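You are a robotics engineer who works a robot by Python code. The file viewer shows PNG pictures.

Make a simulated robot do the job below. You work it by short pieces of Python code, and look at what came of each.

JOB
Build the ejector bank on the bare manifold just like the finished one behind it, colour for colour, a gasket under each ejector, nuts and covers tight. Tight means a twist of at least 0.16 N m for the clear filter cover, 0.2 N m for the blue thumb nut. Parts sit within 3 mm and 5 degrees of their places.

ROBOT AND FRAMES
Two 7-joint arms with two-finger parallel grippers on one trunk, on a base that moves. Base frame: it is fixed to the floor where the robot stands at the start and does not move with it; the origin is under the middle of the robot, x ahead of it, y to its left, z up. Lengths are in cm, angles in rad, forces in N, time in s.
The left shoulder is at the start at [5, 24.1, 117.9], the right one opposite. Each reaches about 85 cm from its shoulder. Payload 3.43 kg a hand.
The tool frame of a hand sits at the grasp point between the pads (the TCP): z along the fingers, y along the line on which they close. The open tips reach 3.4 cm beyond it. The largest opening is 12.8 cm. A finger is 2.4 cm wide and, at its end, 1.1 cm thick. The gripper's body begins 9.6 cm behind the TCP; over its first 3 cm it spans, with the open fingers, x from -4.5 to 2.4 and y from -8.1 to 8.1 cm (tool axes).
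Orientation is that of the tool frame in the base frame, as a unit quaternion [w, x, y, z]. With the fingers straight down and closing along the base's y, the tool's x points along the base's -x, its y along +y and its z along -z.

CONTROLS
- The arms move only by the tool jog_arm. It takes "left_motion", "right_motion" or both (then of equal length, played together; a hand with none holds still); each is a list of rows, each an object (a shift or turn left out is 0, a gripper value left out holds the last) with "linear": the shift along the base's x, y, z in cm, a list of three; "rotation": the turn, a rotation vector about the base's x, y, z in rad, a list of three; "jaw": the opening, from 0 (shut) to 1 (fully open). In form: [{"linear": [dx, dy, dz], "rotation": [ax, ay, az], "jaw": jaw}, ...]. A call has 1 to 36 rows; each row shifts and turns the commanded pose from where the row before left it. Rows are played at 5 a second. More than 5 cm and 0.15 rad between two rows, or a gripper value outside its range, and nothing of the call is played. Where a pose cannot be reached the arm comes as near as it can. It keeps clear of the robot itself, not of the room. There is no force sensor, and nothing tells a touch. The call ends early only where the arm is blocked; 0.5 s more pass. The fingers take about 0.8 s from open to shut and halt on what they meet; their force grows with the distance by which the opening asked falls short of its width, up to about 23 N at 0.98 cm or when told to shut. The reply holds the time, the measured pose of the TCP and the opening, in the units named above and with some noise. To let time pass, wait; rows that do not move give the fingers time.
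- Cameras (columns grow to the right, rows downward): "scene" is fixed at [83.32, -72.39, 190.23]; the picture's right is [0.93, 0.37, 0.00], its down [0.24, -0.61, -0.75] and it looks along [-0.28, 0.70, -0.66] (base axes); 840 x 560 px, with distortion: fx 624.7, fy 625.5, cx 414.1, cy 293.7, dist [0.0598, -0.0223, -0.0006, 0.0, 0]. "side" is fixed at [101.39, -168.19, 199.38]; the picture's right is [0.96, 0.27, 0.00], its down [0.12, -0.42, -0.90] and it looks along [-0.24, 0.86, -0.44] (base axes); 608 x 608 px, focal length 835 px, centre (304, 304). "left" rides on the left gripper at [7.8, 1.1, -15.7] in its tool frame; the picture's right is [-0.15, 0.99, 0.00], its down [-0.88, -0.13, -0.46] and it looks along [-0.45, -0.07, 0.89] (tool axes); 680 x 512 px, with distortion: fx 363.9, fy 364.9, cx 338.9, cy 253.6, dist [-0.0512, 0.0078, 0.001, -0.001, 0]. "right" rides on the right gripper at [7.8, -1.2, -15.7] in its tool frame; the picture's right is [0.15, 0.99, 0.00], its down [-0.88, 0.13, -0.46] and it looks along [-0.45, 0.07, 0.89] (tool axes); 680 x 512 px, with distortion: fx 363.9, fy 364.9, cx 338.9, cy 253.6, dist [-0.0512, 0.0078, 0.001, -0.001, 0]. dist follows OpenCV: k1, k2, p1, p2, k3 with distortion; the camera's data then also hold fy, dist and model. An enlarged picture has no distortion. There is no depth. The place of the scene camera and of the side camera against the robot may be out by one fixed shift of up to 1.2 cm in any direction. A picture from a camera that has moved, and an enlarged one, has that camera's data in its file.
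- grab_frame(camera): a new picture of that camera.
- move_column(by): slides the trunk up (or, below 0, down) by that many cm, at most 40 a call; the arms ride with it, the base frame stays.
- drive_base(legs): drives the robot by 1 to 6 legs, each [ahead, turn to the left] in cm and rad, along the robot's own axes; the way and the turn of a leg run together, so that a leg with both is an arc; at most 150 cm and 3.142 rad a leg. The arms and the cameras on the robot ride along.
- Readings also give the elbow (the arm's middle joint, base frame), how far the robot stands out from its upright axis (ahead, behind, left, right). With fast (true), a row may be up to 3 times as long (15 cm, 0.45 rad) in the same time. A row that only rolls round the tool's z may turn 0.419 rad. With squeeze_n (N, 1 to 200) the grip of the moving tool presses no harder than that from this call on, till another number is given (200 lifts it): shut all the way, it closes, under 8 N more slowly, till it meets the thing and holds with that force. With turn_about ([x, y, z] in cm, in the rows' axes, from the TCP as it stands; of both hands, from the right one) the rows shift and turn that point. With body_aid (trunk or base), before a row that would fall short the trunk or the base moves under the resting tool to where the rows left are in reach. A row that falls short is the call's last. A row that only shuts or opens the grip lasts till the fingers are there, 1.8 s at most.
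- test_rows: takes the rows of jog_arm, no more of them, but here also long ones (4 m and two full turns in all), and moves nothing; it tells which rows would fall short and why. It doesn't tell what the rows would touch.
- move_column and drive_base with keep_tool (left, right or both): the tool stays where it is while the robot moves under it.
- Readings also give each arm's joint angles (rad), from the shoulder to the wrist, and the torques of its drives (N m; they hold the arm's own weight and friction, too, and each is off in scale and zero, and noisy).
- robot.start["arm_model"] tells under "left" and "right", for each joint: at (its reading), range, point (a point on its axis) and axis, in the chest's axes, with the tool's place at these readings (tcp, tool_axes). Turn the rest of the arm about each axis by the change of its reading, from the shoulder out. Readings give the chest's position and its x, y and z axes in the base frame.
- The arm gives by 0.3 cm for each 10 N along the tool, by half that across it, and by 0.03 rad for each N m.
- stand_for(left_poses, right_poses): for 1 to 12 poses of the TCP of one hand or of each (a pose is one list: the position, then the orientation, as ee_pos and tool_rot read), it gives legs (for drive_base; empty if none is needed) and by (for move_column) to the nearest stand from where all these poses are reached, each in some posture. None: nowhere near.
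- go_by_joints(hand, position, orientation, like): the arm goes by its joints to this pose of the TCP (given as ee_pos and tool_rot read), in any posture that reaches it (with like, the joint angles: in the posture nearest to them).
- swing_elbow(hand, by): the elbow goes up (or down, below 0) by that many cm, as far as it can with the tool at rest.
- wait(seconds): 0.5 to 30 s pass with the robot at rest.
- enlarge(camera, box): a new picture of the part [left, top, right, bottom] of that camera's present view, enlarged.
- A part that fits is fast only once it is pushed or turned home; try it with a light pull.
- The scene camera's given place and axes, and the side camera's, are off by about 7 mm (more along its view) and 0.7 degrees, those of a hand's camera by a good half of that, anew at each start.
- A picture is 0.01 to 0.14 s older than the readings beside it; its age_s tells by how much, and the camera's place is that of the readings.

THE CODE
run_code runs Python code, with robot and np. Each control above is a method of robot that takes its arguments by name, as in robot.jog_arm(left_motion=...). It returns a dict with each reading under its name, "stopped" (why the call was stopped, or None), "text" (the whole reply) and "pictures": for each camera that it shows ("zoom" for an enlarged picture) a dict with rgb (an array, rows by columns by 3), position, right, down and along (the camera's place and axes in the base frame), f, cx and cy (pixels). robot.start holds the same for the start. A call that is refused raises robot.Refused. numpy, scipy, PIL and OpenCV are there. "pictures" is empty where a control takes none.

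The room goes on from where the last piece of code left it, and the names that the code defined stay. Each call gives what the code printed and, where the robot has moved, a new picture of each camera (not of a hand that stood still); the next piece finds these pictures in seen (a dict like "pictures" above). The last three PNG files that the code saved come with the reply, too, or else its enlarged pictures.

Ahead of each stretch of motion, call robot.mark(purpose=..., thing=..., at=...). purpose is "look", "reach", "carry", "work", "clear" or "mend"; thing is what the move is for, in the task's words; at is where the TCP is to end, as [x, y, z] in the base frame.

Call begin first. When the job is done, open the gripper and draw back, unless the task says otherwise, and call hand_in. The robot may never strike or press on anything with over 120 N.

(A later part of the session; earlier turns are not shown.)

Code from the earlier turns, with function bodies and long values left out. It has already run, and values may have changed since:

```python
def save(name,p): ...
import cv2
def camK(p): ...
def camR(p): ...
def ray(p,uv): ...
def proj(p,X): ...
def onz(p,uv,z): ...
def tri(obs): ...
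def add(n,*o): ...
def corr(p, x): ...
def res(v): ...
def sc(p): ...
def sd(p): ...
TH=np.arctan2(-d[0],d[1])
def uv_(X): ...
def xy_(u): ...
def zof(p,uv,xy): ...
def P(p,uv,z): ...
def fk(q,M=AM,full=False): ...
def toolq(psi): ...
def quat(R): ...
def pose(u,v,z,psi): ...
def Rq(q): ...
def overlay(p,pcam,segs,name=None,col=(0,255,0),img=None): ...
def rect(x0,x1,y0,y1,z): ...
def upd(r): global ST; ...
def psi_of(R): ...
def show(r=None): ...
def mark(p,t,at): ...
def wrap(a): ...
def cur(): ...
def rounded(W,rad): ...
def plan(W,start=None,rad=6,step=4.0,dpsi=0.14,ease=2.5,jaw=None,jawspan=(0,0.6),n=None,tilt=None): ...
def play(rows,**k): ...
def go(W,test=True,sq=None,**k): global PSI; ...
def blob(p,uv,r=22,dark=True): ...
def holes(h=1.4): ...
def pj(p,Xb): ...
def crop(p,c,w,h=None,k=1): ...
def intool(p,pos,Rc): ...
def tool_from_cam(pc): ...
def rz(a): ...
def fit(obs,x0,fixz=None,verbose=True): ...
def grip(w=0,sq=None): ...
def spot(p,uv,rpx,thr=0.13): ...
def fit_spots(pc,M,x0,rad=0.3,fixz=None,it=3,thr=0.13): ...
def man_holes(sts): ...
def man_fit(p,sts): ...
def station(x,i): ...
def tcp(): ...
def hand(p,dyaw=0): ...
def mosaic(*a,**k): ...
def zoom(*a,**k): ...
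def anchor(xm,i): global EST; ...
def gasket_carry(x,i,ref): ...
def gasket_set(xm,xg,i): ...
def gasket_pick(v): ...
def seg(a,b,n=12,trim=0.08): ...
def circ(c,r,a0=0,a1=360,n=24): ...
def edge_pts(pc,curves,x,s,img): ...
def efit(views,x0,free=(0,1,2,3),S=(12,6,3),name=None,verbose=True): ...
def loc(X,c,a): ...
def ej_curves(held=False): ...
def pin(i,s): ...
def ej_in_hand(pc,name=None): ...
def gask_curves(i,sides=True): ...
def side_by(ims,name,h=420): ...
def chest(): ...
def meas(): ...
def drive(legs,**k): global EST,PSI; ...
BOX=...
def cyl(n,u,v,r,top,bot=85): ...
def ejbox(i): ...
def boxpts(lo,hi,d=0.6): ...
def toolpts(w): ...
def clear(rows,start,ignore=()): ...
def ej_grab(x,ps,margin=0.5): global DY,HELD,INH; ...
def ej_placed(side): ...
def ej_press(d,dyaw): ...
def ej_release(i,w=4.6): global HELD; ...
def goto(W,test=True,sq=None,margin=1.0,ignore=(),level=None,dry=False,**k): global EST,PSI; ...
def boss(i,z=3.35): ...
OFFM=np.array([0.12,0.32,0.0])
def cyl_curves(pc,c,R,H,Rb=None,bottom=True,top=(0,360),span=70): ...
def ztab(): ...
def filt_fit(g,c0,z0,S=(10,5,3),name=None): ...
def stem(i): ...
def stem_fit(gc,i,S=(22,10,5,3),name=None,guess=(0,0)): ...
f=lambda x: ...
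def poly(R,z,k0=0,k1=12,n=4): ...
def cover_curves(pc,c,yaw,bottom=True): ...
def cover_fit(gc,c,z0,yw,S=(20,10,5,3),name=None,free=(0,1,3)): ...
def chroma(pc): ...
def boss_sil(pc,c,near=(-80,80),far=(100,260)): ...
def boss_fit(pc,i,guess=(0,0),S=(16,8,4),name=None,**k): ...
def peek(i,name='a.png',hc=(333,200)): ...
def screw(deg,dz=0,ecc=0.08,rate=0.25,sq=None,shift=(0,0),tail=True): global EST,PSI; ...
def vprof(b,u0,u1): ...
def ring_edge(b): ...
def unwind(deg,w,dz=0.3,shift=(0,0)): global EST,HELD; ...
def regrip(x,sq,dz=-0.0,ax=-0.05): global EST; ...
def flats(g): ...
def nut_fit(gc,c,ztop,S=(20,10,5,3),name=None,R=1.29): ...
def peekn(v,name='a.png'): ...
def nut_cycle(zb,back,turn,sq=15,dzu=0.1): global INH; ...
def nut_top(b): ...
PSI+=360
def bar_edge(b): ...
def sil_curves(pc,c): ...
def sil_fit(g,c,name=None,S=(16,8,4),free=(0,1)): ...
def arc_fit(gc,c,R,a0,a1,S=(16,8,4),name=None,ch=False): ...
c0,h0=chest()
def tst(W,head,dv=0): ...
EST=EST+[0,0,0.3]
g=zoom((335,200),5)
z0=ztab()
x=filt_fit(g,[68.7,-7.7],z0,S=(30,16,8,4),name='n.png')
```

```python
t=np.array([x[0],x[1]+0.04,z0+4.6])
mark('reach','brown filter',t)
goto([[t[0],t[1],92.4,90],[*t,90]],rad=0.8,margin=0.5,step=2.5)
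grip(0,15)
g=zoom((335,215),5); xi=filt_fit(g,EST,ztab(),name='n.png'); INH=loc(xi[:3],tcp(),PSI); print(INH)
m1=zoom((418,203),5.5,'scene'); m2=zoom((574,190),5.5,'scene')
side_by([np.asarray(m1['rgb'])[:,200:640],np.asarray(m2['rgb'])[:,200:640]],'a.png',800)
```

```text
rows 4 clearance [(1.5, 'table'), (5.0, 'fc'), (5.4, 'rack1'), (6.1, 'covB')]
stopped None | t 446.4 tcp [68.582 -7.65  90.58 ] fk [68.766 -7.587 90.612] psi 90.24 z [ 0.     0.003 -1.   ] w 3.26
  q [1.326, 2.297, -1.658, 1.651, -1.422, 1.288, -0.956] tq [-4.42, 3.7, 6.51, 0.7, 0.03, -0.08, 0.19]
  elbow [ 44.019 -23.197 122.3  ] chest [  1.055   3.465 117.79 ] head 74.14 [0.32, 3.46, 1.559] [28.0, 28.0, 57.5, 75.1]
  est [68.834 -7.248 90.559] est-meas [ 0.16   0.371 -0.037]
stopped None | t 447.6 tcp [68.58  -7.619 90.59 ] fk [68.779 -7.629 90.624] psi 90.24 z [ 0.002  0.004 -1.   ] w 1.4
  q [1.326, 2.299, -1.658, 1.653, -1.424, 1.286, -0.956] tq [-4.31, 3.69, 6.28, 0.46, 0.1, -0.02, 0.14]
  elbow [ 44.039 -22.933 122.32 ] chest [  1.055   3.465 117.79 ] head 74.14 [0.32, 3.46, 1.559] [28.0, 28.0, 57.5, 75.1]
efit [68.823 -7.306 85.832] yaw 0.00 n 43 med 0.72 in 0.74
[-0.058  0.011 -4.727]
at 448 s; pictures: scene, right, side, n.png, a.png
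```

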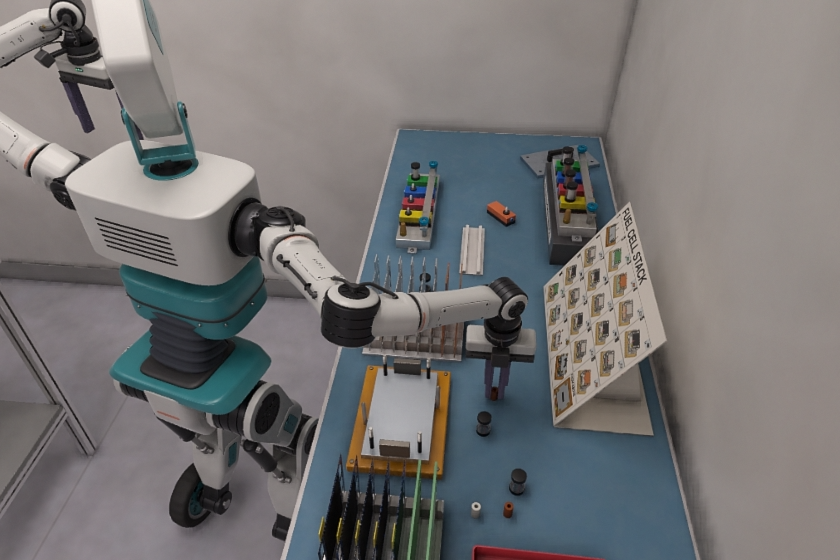

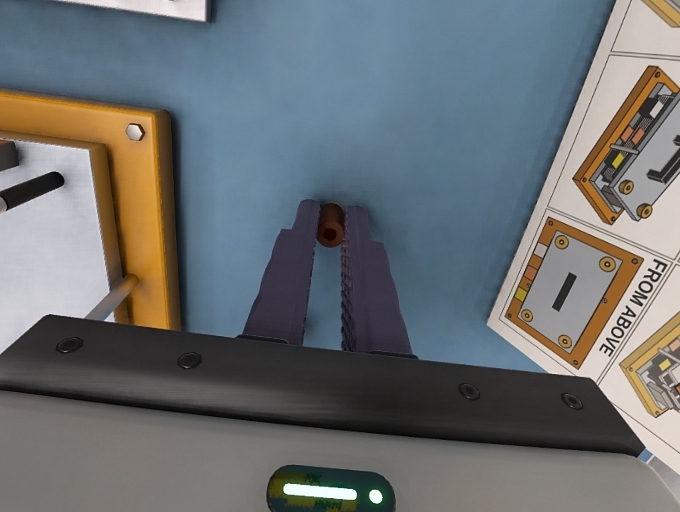

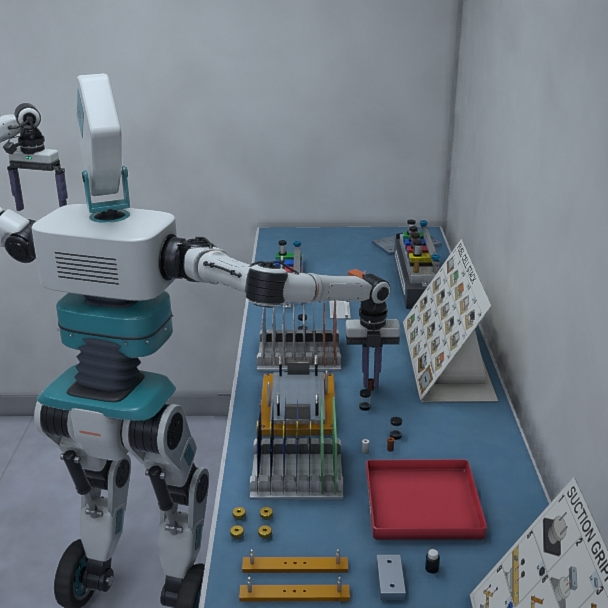

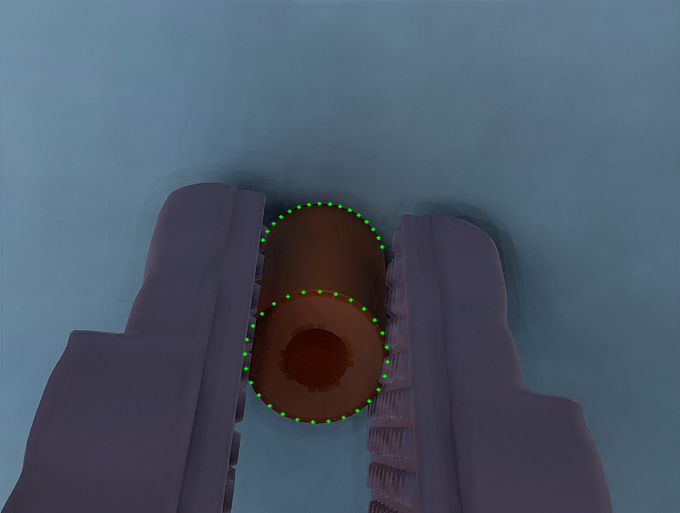

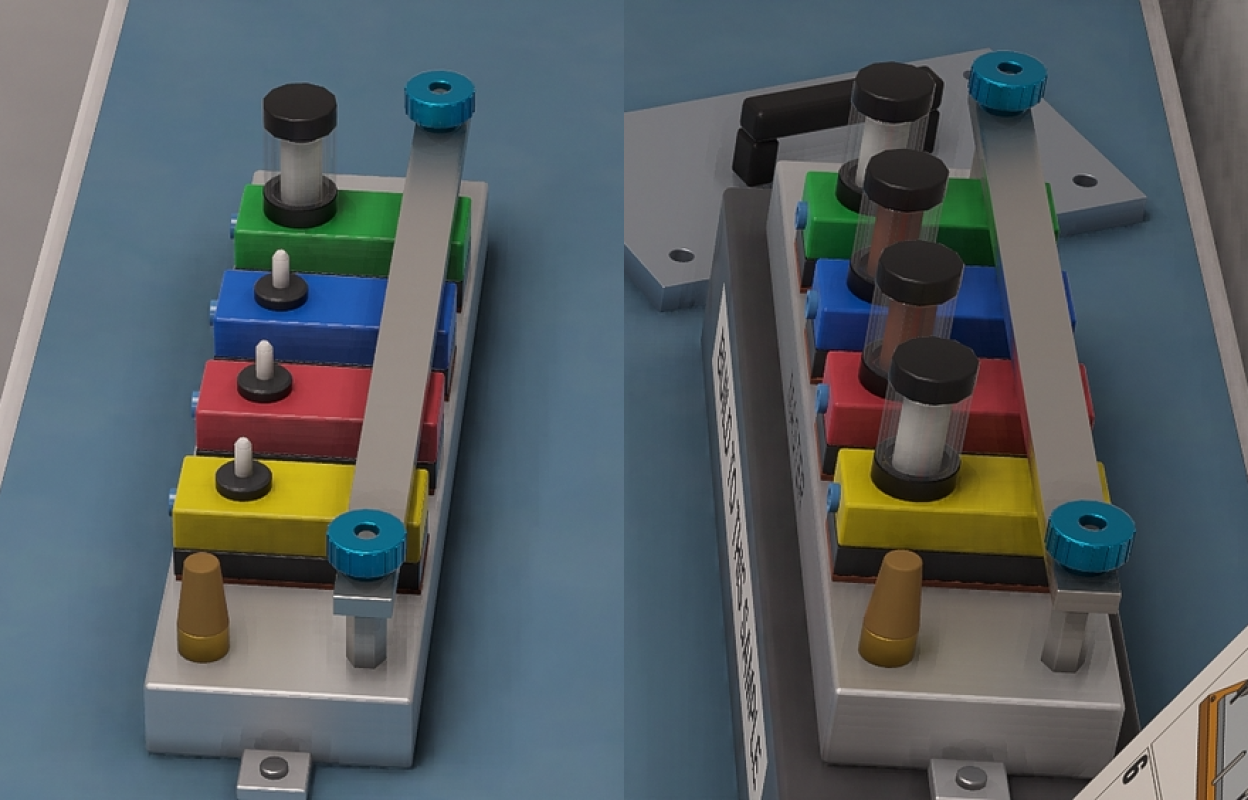

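```python
HELD=([-.77,-.77,1.9],[.77,.77,4.73]); i=1
t=stem(i)+[0.1,0.1,0]-rz(np.radians(90))@[INH[0],INH[1],0]; t[2]=92.3+2.2-INH[2]
mark('carry','brown filter to the red ejector',[t[0],t[1],97.0])
goto([[EST[0],EST[1],97,90],[69.2,8,100,90],[67.5,30,101,90],[t[0],t[1],101.3,90],[*t,90]],rad=5,margin=0.5,ignore=('table',))
g=zoom((335,195),6); xs=stem_fit(hand(g),i,name='n.png'); g2=zoom((335,215),5); xi=filt_fit(g2,EST,EST[2]+INH[2]); print('stem-filter',xs[:2]-xi[:2],loc(xi[:3],tcp(),PSI))
```

```text
rows 22 clearance [(0.8, 'stem1'), (2.8, 'ej1'), (2.8, 'nutN'), (3.5, 'bar')]
stopped None | t 452.4 tcp [44.358 54.479 99.23 ] fk [44.403 54.464 99.303] psi 90.24 z [ 0.002  0.004 -1.   ] w 1.4
  q [1.51, 0.497, -1.211, 0.932, -1.819, 1.798, 0.113] tq [14.87, 1.08, 5.09, 2.98, 0.15, -0.09, 0.15]
  elbow [ 45.89  25.36 116.34] chest [  1.045   3.353 117.53 ] head 74.14 [0.32, 3.46, 1.559] [70.5, 28.0, 57.4, 44.0]
  est [44.531 54.948 99.227] est-meas [ 0.151  0.476 -0.039]
efit [44.466 54.818 92.061] yaw 0.00 n 16 med 0.40 in 0.94
efit [44.52  54.889 94.5  ] yaw 0.00 n 42 med 0.78 in 0.62
stem-filter [-0.055 -0.071] [-0.059  0.011 -4.727]
at 452 s; pictures: scene, right, side, n.png
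```

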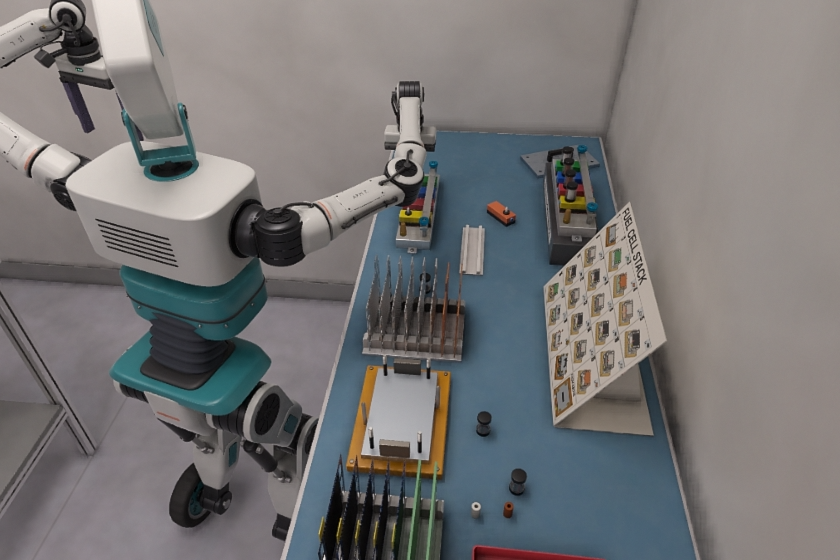

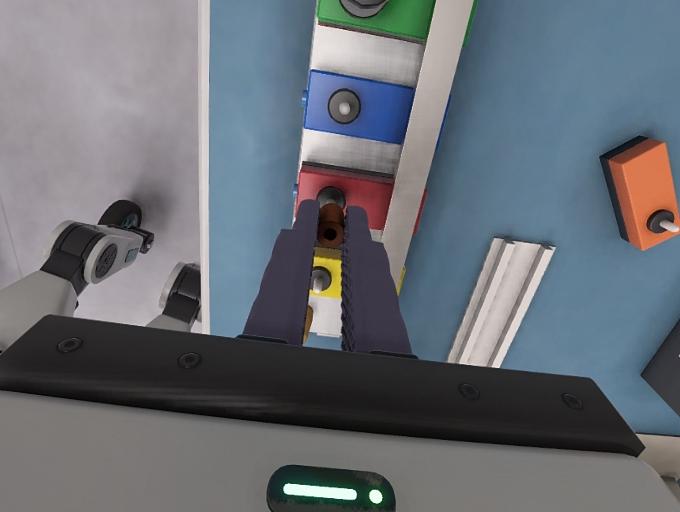

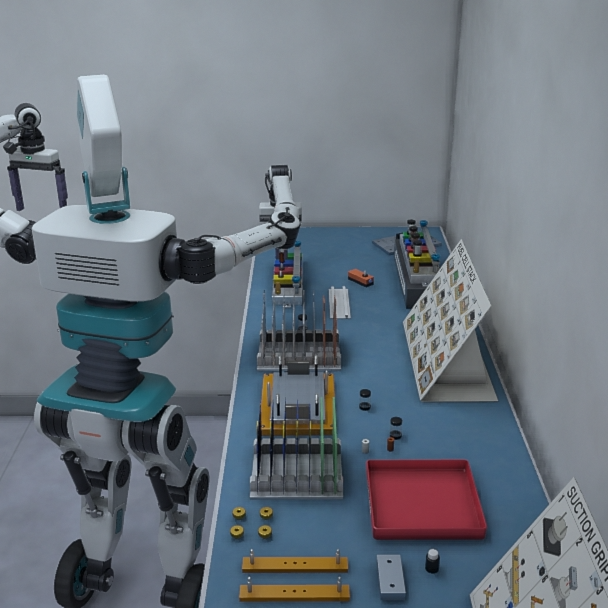

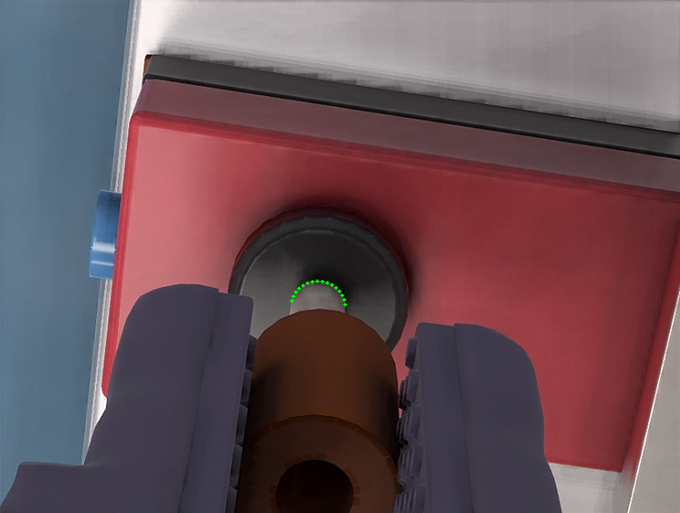

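```python
t=EST+[-0.055,-0.02,0]; t[2]=92.25-INH[2]+(EST-meas())[2]
goto([[t[0],t[1],98.6,90],[*t,90]],rad=0.2,margin=-5,step=0.7)
g,b=peek(1); print('bottom',meas()[2]+INH[2])
```

```text
rows 6 clearance [(-0.2, 'stem1'), (0.5, 'ej1'), (2.1, 'bar'), (3.4, 'ej2')]
stopped None | t 453.8 tcp [44.218 54.538 97.07 ] fk [44.428 54.399 97.045] psi 90.24 z [ 0.     0.003 -1.   ] w 1.4
  q [1.47, 0.508, -1.218, 0.949, -1.824, 1.759, 0.12] tq [13.63, 0.67, 4.26, 2.19, -0.01, -0.09, 0.1]
  elbow [ 45.973  25.13  115.48 ] chest [  1.033   3.346 117.53 ] head 74.14 [0.32, 3.46, 1.559] [70.4, 28.0, 57.4, 44.3]
  est [44.476 54.928 96.938] est-meas [ 0.153  0.459 -0.12 ]
bottom 92.33036147778225
at 454 s; pictures: scene, right, side, a.png
```

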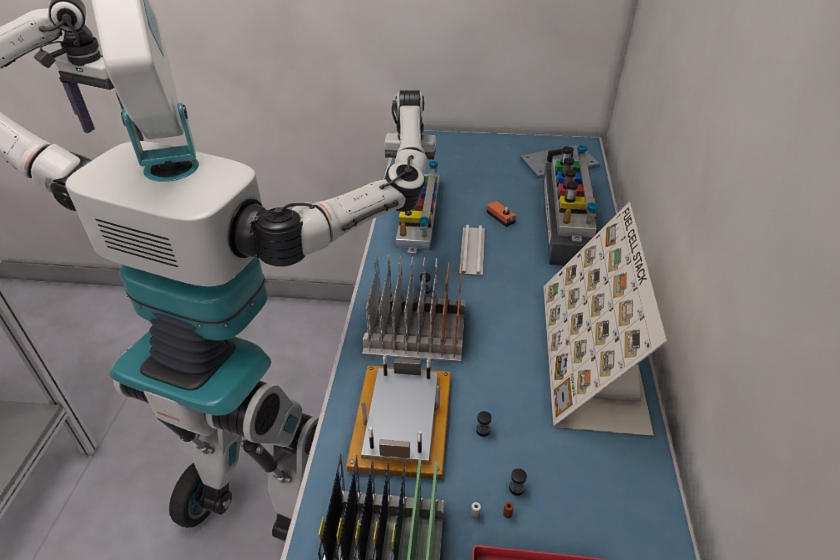

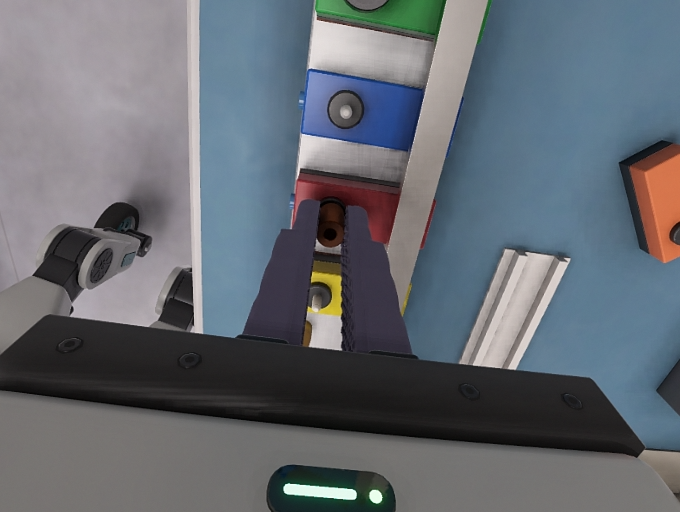

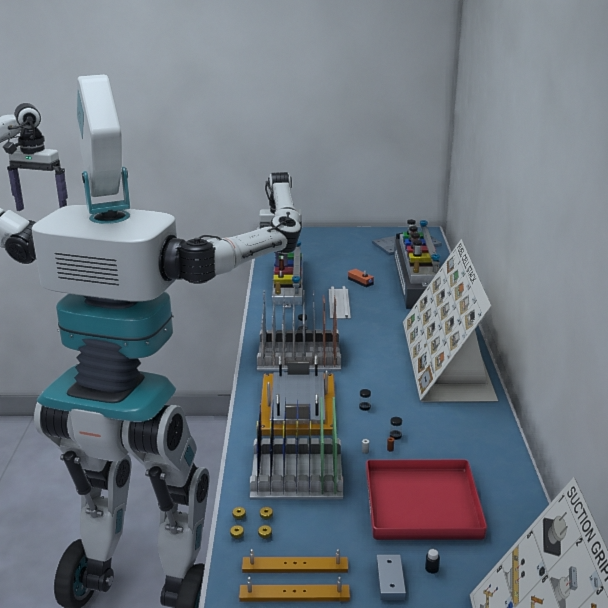

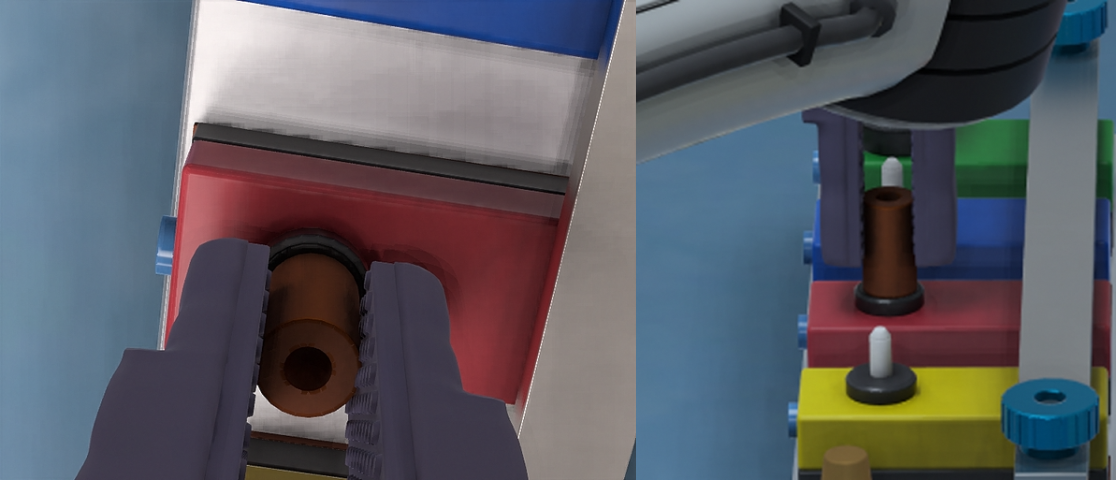

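```python
HELD=None
mark('clear','brown filter',[EST[0],EST[1],100.5])
play([{'jaw':2.8/12.8},{'linear':[0,0,0.3]}]); EST=EST+[0,0,0.3]
cyl('stem1',44.42,54.79,0.8,95.1,91); BOX.pop('covB')
mark('reach','clear filter cover',[66.7,-16.2,95.3])
goto([[EST[0],EST[1],101.5,90],[68,31,101,112],[70,6,100,136],[66.8,-16.1,99,157],[66.8,-16.1,95.3,160]],rad=3.5,margin=0.3,jaw=4.6,jawspan=(0.25,0.6))
g=zoom((335,205),4); gc=hand(g); z0=ztab()
best=[]
for yw in (0,10,20):
    x=cover_fit(gc,[66.8,-16.1],z0,np.radians(PSI+yw),S=(30,16,8,4)); best.append(x); print(x[:2],np.degrees(x[3])%30)
x=best[1]; efit([(gc,cover_curves(gc,x[:3],x[3],False))],x,free=(0,1,3),S=(4,),name='n.png')
```

```text
stopped None | t 455.0 tcp [44.262 54.433 97.27 ] fk [44.382 54.411 97.273] psi 90.24 z [ 0.001  0.006 -1.   ] w 2.8
  q [1.473, 0.508, -1.216, 0.951, -1.824, 1.763, 0.122] tq [15.29, 0.6, 4.96, 2.47, 0.12, 0.03, 0.13]
  elbow [ 46.124  25.038 115.57 ] chest [  1.036   3.356 117.53 ] head 74.14 [0.32, 3.46, 1.559] [70.4, 28.0, 57.4, 44.4]
  rows 25 clearance [(0.5, 'stem1'), (2.0, 'bar'), (2.5, 'ej1'), (3.8, 'ej2')]
stopped None | t 460.4 tcp [ 66.631 -16.478  95.05 ] fk [ 66.65  -16.505  95.159] psi 160.34 z [-0.001  0.004 -1.   ] w 4.66
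  q [1.511, 2.505, -1.539, 1.618, -1.518, 1.564, -2.393] tq [-7.15, 1.68, 6.6, 1.28, 0.12, 0.01, 0.16]
  elbow [ 38.098 -26.687 118.88 ] chest [  0.997   3.366 117.37 ] head 74.14 [0.32, 3.46, 1.559] [28.0, 28.0, 57.4, 73.5]
  est [ 66.8 -16.1  95.3] est-meas [0.159 0.391 0.196]
[ 66.911 -15.723] 2.26137192805092
[ 66.911 -15.722] 2.551267140969202
[ 66.914 -15.722] 24.823976510337445
efit [ 66.911 -15.723  86.076] yaw 152.26 n 20 med 0.12 in 1.00
at 460 s; pictures: scene, right, side, n.png
```

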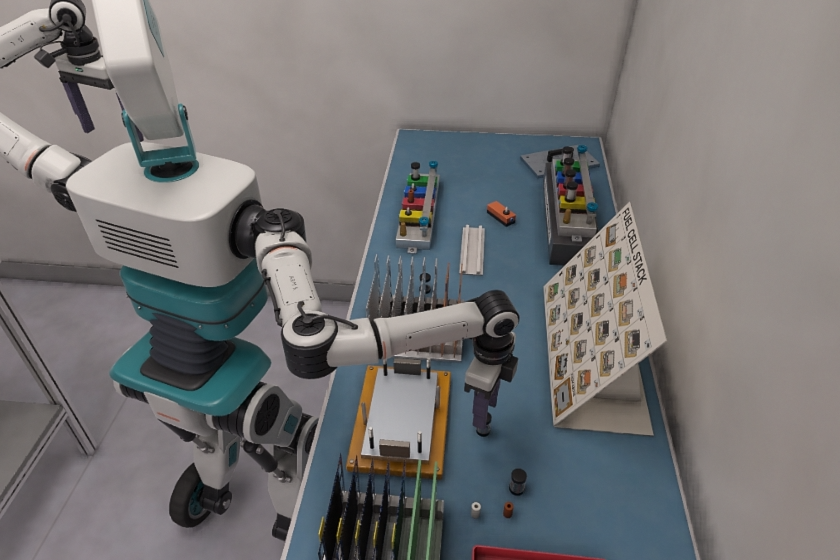

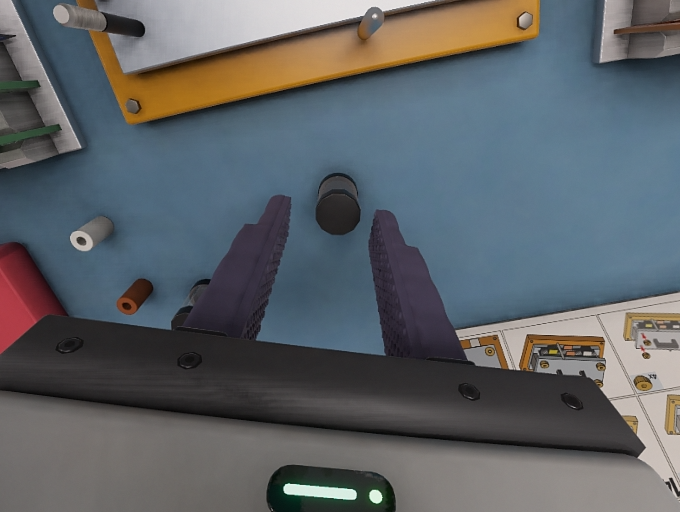

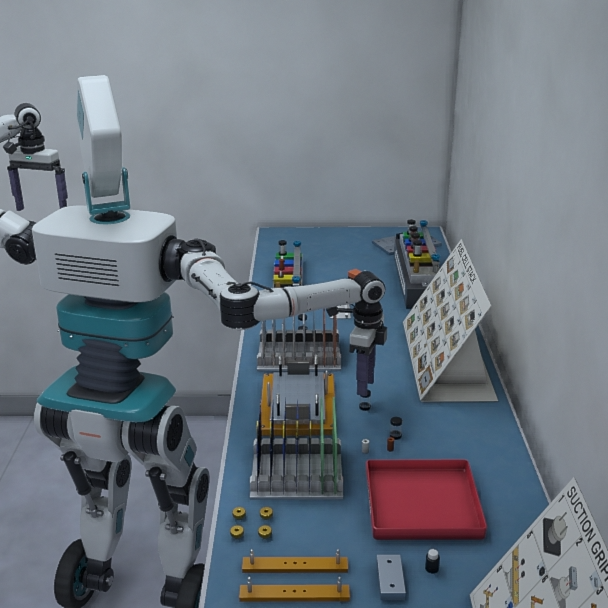

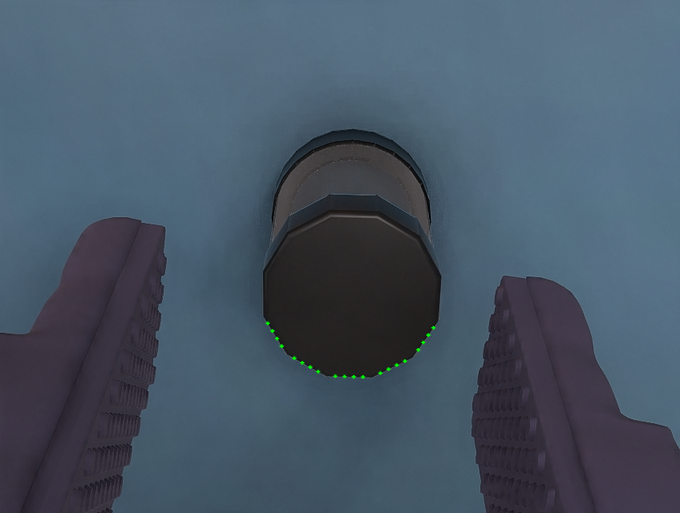

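```python
ps=166; t=np.array([x[0],x[1],z0+6.3])+rz(np.radians(ps))@[0.04,0,0]
mark('reach','clear filter cover',t)
goto([[t[0],t[1],94.3,ps],[*t,ps]],rad=0.8,margin=0.5,step=2.5)
grip(0,15)
g=zoom((333,222),4); gc=hand(g); xi=cover_fit(gc,EST,ztab(),np.radians(PSI+16),S=(12,6,3)); INH=loc(xi[:3],tcp(),PSI); CYW=(np.degrees(xi[3])-PSI)%30; print(INH,CYW)
efit([(gc,cover_curves(gc,xi[:3],xi[3],True))],xi,free=(3,),S=(3,),name='n.png')
```

```text
rows 4 clearance [(3.3, 'table'), (4.7, 'fc'), (8.7, 'covC'), (9.9, 'rack2')]
stopped None | t 461.8 tcp [ 66.903 -16.085  92.37 ] fk [ 66.852 -16.066  92.422] psi 166.18 z [-0.003  0.005 -1.   ] w 4.66
  q [1.559, 2.492, -1.62, 1.614, -1.557, 1.515, -2.484] tq [-7.07, 0.22, 6.07, 0.95, 0.03, 0.04, 0.2]
  elbow [ 38.624 -26.581 117.64 ] chest [  1.021   3.453 117.53 ] head 74.14 [0.32, 3.46, 1.559] [28.0, 28.0, 57.4, 73.6]
  est [ 66.873 -15.712  92.376] est-meas [-0.005  0.364 -0.02 ]
stopped None | t 462.9 tcp [ 66.905 -16.076  92.36 ] fk [ 66.831 -16.16   92.455] psi 166.30 z [-0.003 -0.003 -1.   ] w 2.66
  q [1.553, 2.491, -1.62, 1.618, -1.562, 1.515, -2.484] tq [-7.57, 0.21, 6.54, 1.33, 0.08, 0.01, 0.21]
  elbow [ 39.103 -26.535 117.78 ] chest [  1.021   3.453 117.53 ] head 74.14 [0.32, 3.46, 1.559] [28.0, 28.0, 57.4, 73.5]
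[ 0.032  0.028 -6.527] 15.769199793968312
efit [ 66.835 -15.732  85.848] yaw 181.73 n 40 med 0.33 in 0.68
at 463 s; pictures: scene, right, side, n.png
```

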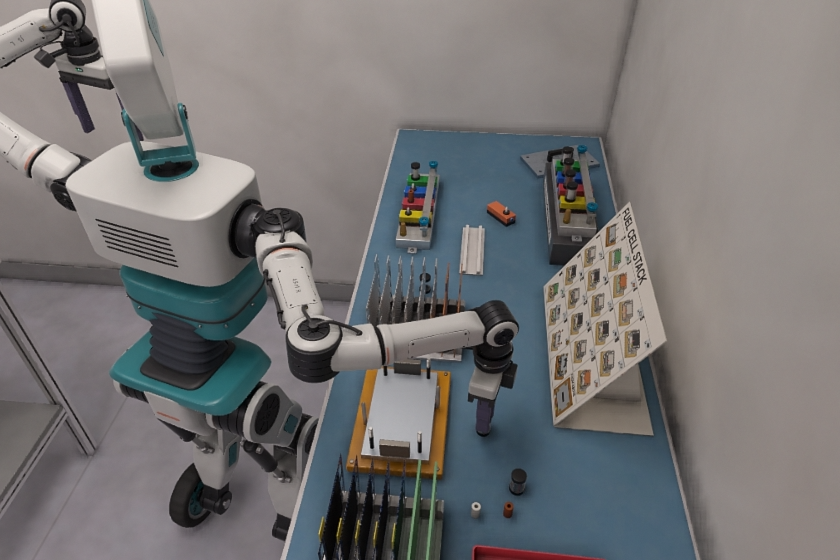

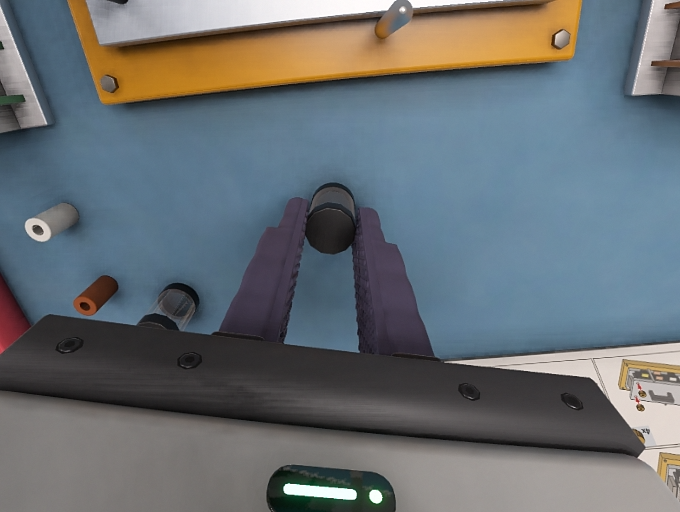

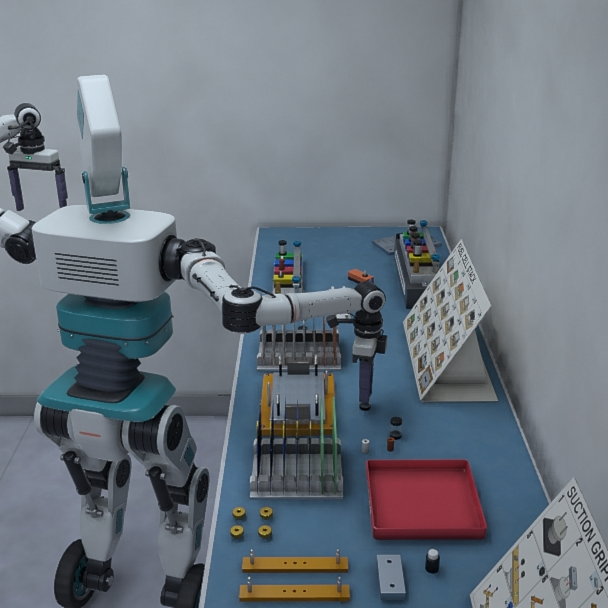

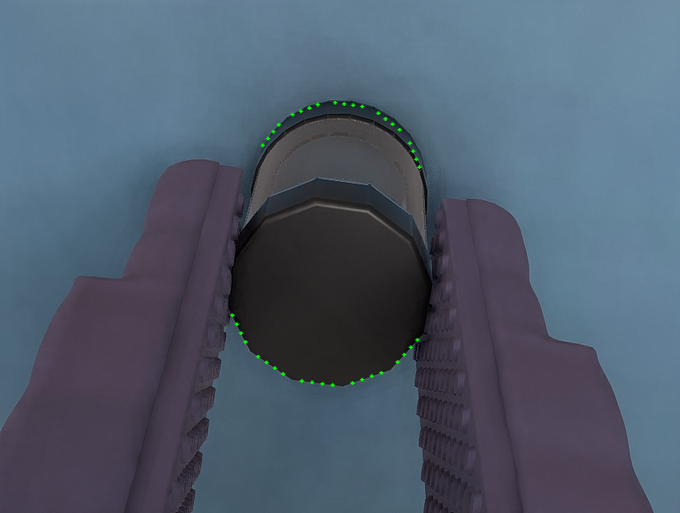

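```python
HELD=([-1.35,-1.35,2.0],[1.35,1.35,6.53]); i=1; ps=258
t=stem(i)+[0.05,0.1,0]-rz(np.radians(ps))@[INH[0],INH[1],0]; t[2]=95.7-INH[2]
mark('carry','clear filter cover to the red ejector',[t[0],t[1],98.8])
goto([[EST[0],EST[1],98,168],[70,6,102,190],[68,31,103,218],[t[0],t[1],103.8,254],[*t,ps]],rad=4,margin=0.4,ignore=('table',))
g=zoom((335,185),5); gc=hand(g); xb=boss_fit(gc,i,name='n.png'); g2=zoom((333,222),4); xi=cover_fit(hand(g2),EST,EST[2]+INH[2],np.radians(PSI+CYW),S=(8,5,3)); print('boss-cover',xb[:2]-xi[:2],loc(xi[:3],tcp(),PSI))
_,b=peek(1)
```

```text
rows 25 clearance [(0.6, 'stem1'), (3.1, 'nutN'), (3.8, 'bar'), (3.8, 'studN')]
stopped None | t 468.3 tcp [ 44.371  54.528 102.16 ] fk [ 44.323  54.529 102.07 ] psi -101.79 z [ 0.001 -0.002 -1.   ] w 2.64
  q [1.602, 0.492, -1.306, 0.904, -1.728, 1.808, -2.817] tq [14.86, 0.92, 5.06, 1.87, 0.15, -0.02, 0.13]
  elbow [ 45.758  25.334 119.05 ] chest [  1.079   3.479 117.56 ] head 74.14 [0.32, 3.46, 1.559] [65.5, 28.0, 57.5, 43.6]
  est [ 44.449  54.927 102.227] est-meas [0.102 0.398 0.112]
efit [44.519 55.154 92.362] yaw 0.00 n 25 med 0.28 in 0.72
  boss 1 off [0.099 0.364 0.262]
boss-cover [0.05  0.264] [ 0.032  0.027 -6.527]
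at 468 s; pictures: scene, right, side, n.png, a.png
```

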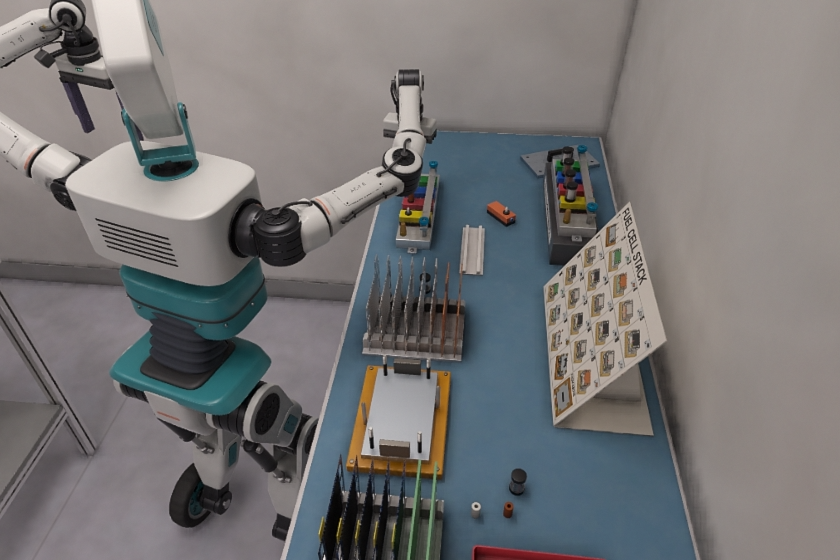

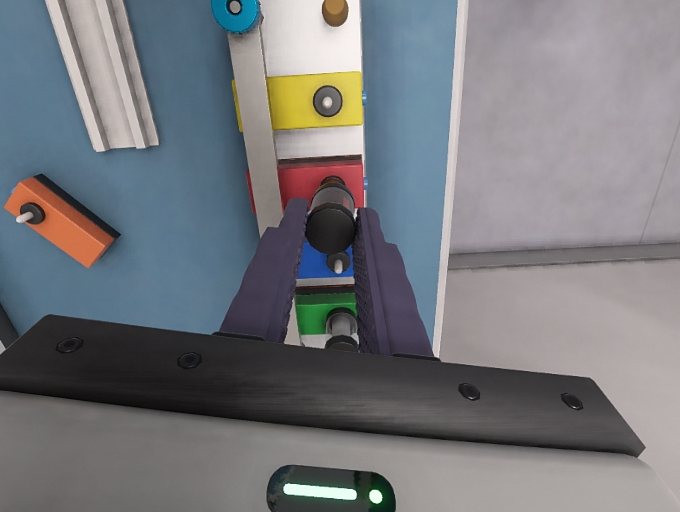

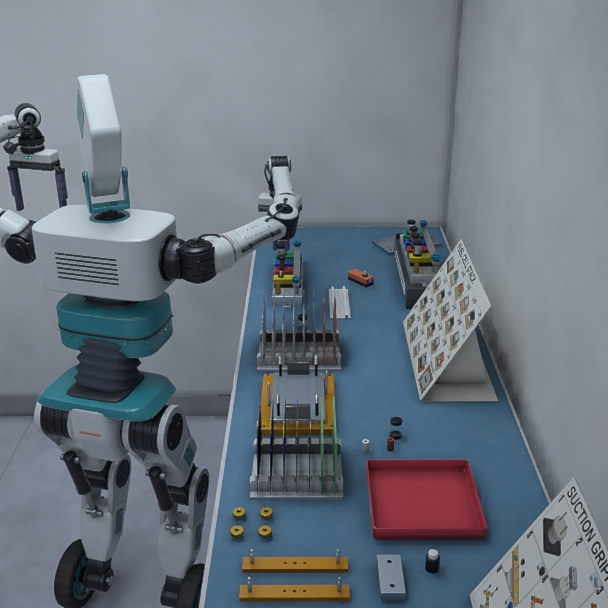

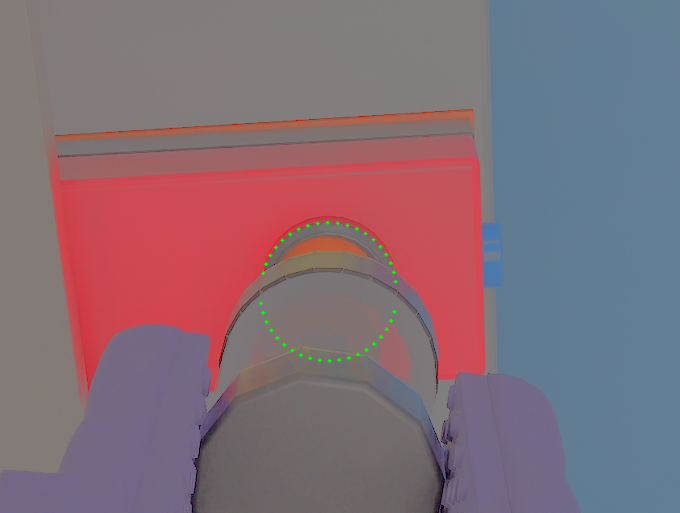

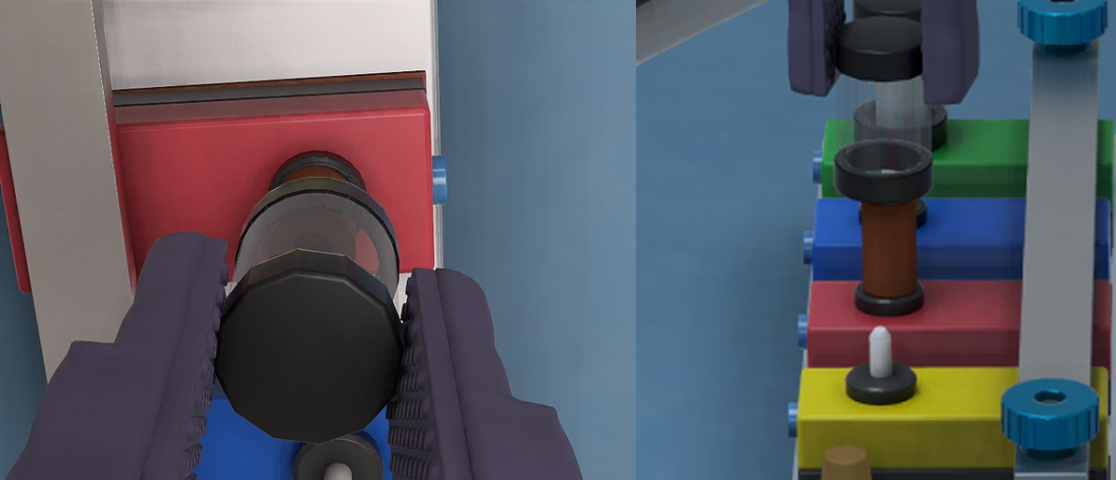

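```python
g0=zoom((328,101),6); x0_=boss_fit(hand(g0),0,name='n.png')
dz=(EST-meas())[2]
xr=arc_fit(gc,stem(1)+[0.1,0.25,dz-0.25],1.0,-60,60,S=(8,4),name='f.png'); print('red near arc',xr-stem(1))
print('cover',xi[:3]-stem(1))
```

```text
efit [44.476 48.986 92.362] yaw 0.00 n 40 med 1.73 in 0.42
  boss 0 off [0.146 0.256 0.262]
efit [44.506 55.05  91.962] yaw 0.00 n 20 med 0.16 in 1.00
red near arc [ 0.086  0.26  -0.138]
cover [0.049 0.1   3.6  ]
at 468 s; pictures: n.png, f.png
```

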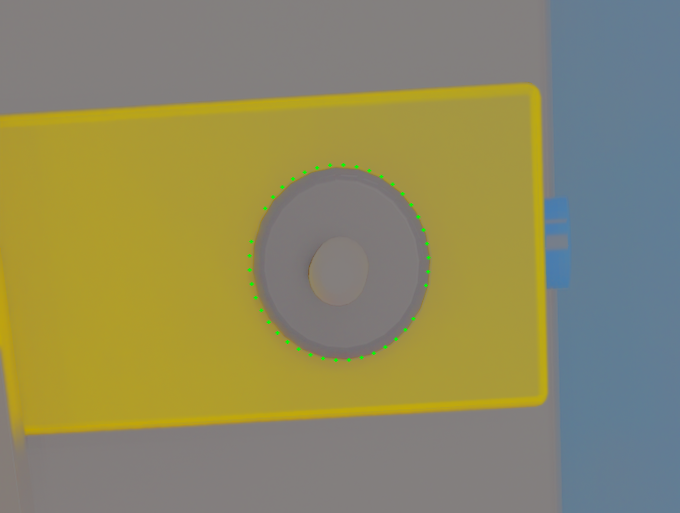

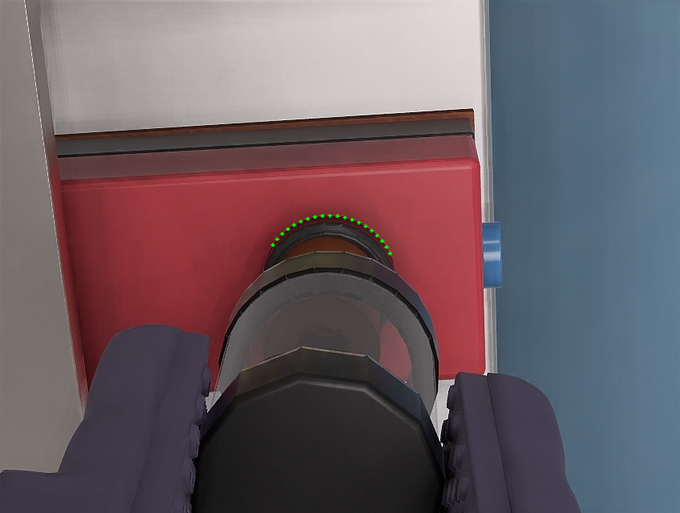

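```python
t=EST+[0.07,0.15,0]; t[2]=92.12-INH[2]+(EST-meas())[2]
goto([[t[0],t[1],101.6,ps],[*t,ps]],rad=0.2,margin=-5,step=0.9)
g,b=peek(1); print('bottom',meas()[2]+INH[2])
```

```text
rows 7 clearance [(-0.6, 'stem1'), (0.5, 'ej1'), (2.0, 'bar'), (2.4, 'ej2')]
stopped None | t 470.0 tcp [44.33  54.684 98.93 ] fk [44.345 54.754 98.899] psi -101.79 z [ 0.001 -0.002 -1.   ] w 2.64
  q [1.548, 0.499, -1.318, 0.913, -1.738, 1.751, -2.817] tq [13.96, 0.94, 4.11, 1.75, -0.41, -0.27, 0.2]
  elbow [ 45.766  25.135 117.56 ] chest [  0.994   3.471 117.61 ] head 74.15 [0.31, 3.46, 1.559] [65.7, 28.0, 57.5, 43.8]
  est [44.519 55.077 98.759] est-meas [ 0.182  0.358 -0.155]
bottom 92.38732717542896
at 470 s; pictures: scene, right, side, a.png
```

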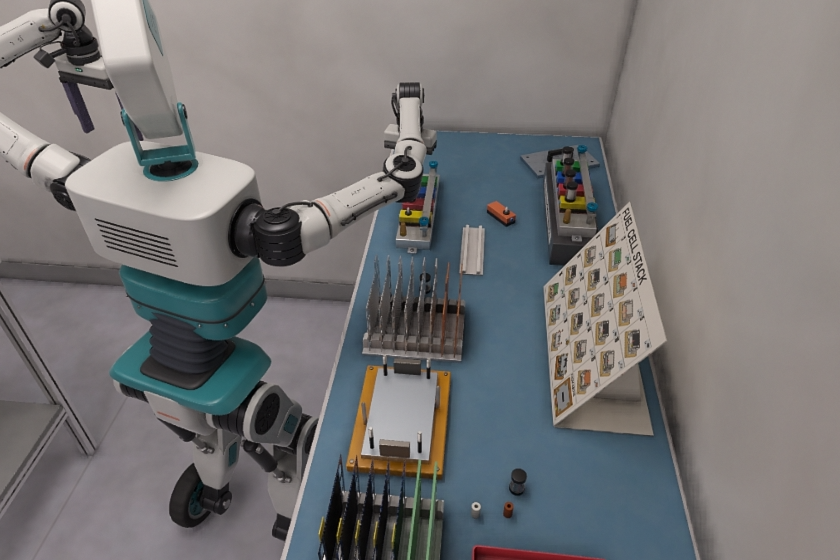

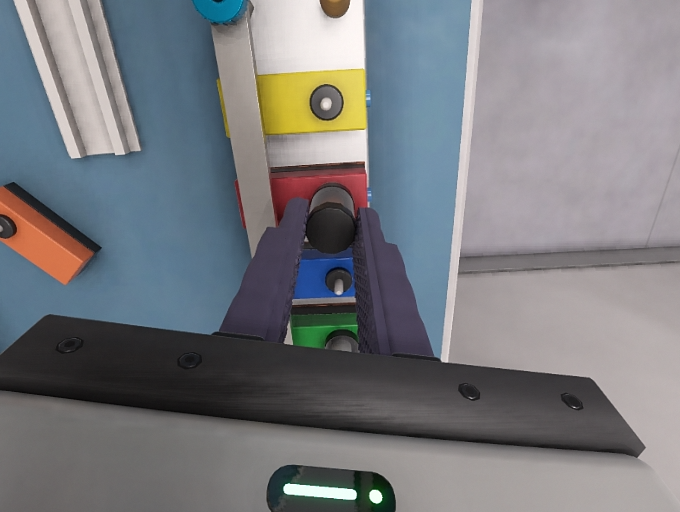

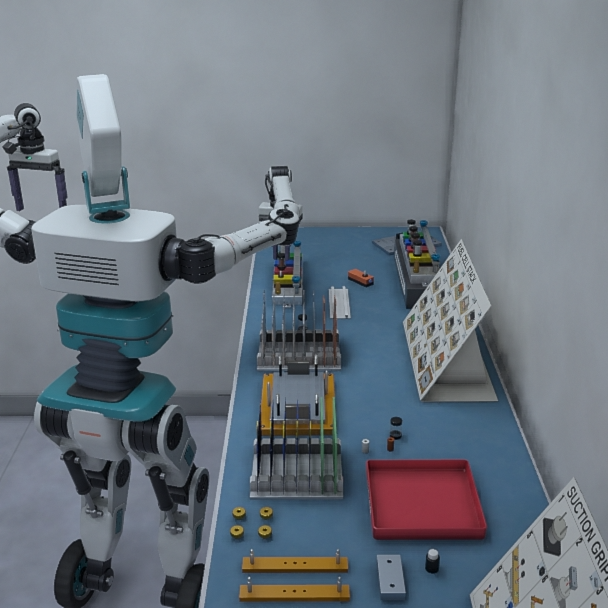

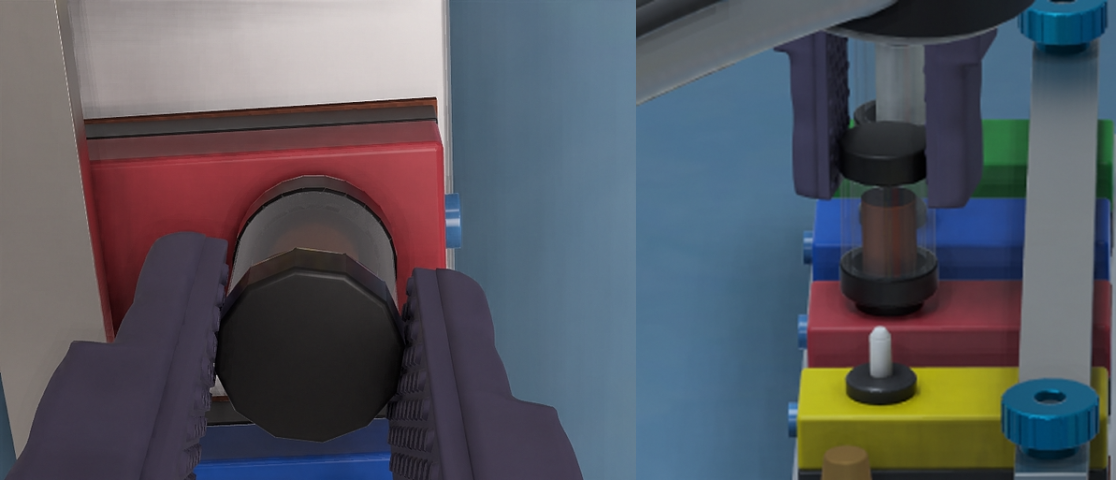

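```python
def ring_y(b):
    im=np.asarray(b['rgb']).astype(float).sum(2); 
    # lowest dark row of the cover's foot ring, off the boss's width
    return [int(330+np.argmax(np.diff(cv2.GaussianBlur(im[330:430,x0:x0+6].mean(1)[:,None],(0,0),1.2)[:,0]))) for x0 in (268,368)]
def cover_cycle(zb,back,turn,sq=15,dzu=0.15,rate=0.33):
    global INH,CYW
    yw=np.radians(PSI+CYW)
    unwind(back,3.9,dz=dzu)
    g=zoom((333,222),4); x=cover_fit(hand(g),EST,zb+(EST-meas())[2],yw,S=(16,8,4)); rel=loc(x[:3],tcp(),PSI); CYW=(np.degrees(x[3])-PSI)%30; print('  cover rel',rel,CYW); assert np.abs(rel[:2]).max()<0.6
    dz=float(np.clip(6.35+rel[2],-0.3,0.3)); regrip(x,sq,dz=dz); INH=np.array([-0.05,0,rel[2]-dz])
    if turn: return screw(turn,dz=-0.19*turn/320,ecc=0.03,rate=rate)
print(ring_y(b))
mark('work','clear filter cover on the red ejector',[EST[0],EST[1],98.3])
r=screw(325,dz=0.0,ecc=0.09,rate=0.28)
g,b=peek(1); print(ring_y(b),'bottom',meas()[2]+INH[2])
```

```text
[378, 376]
stopped None | t 474.8 tcp [44.355 54.812 98.77 ] fk [44.337 54.723 98.77 ] psi -66.74 z [-0.002  0.001 -1.   ] w 2.65
  q [1.447, 0.469, -1.079, 0.918, -1.932, 1.841, 2.833] tq [15.68, 2.85, 4.66, 1.81, -1.01, -0.07, 0.21]
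  elbow [ 45.186  25.479 115.04 ] chest [  0.993   3.502 117.61 ] head 74.14 [0.31, 3.46, 1.559] [67.1, 28.0, 57.5, 43.5]
  PSI -67 lag 0.26 est-meas [ 0.12   0.304 -0.011] z 98.77 tq7 0.21
[384, 382] bottom 92.24293246252384
at 475 s; pictures: scene, right, side, a.png
```

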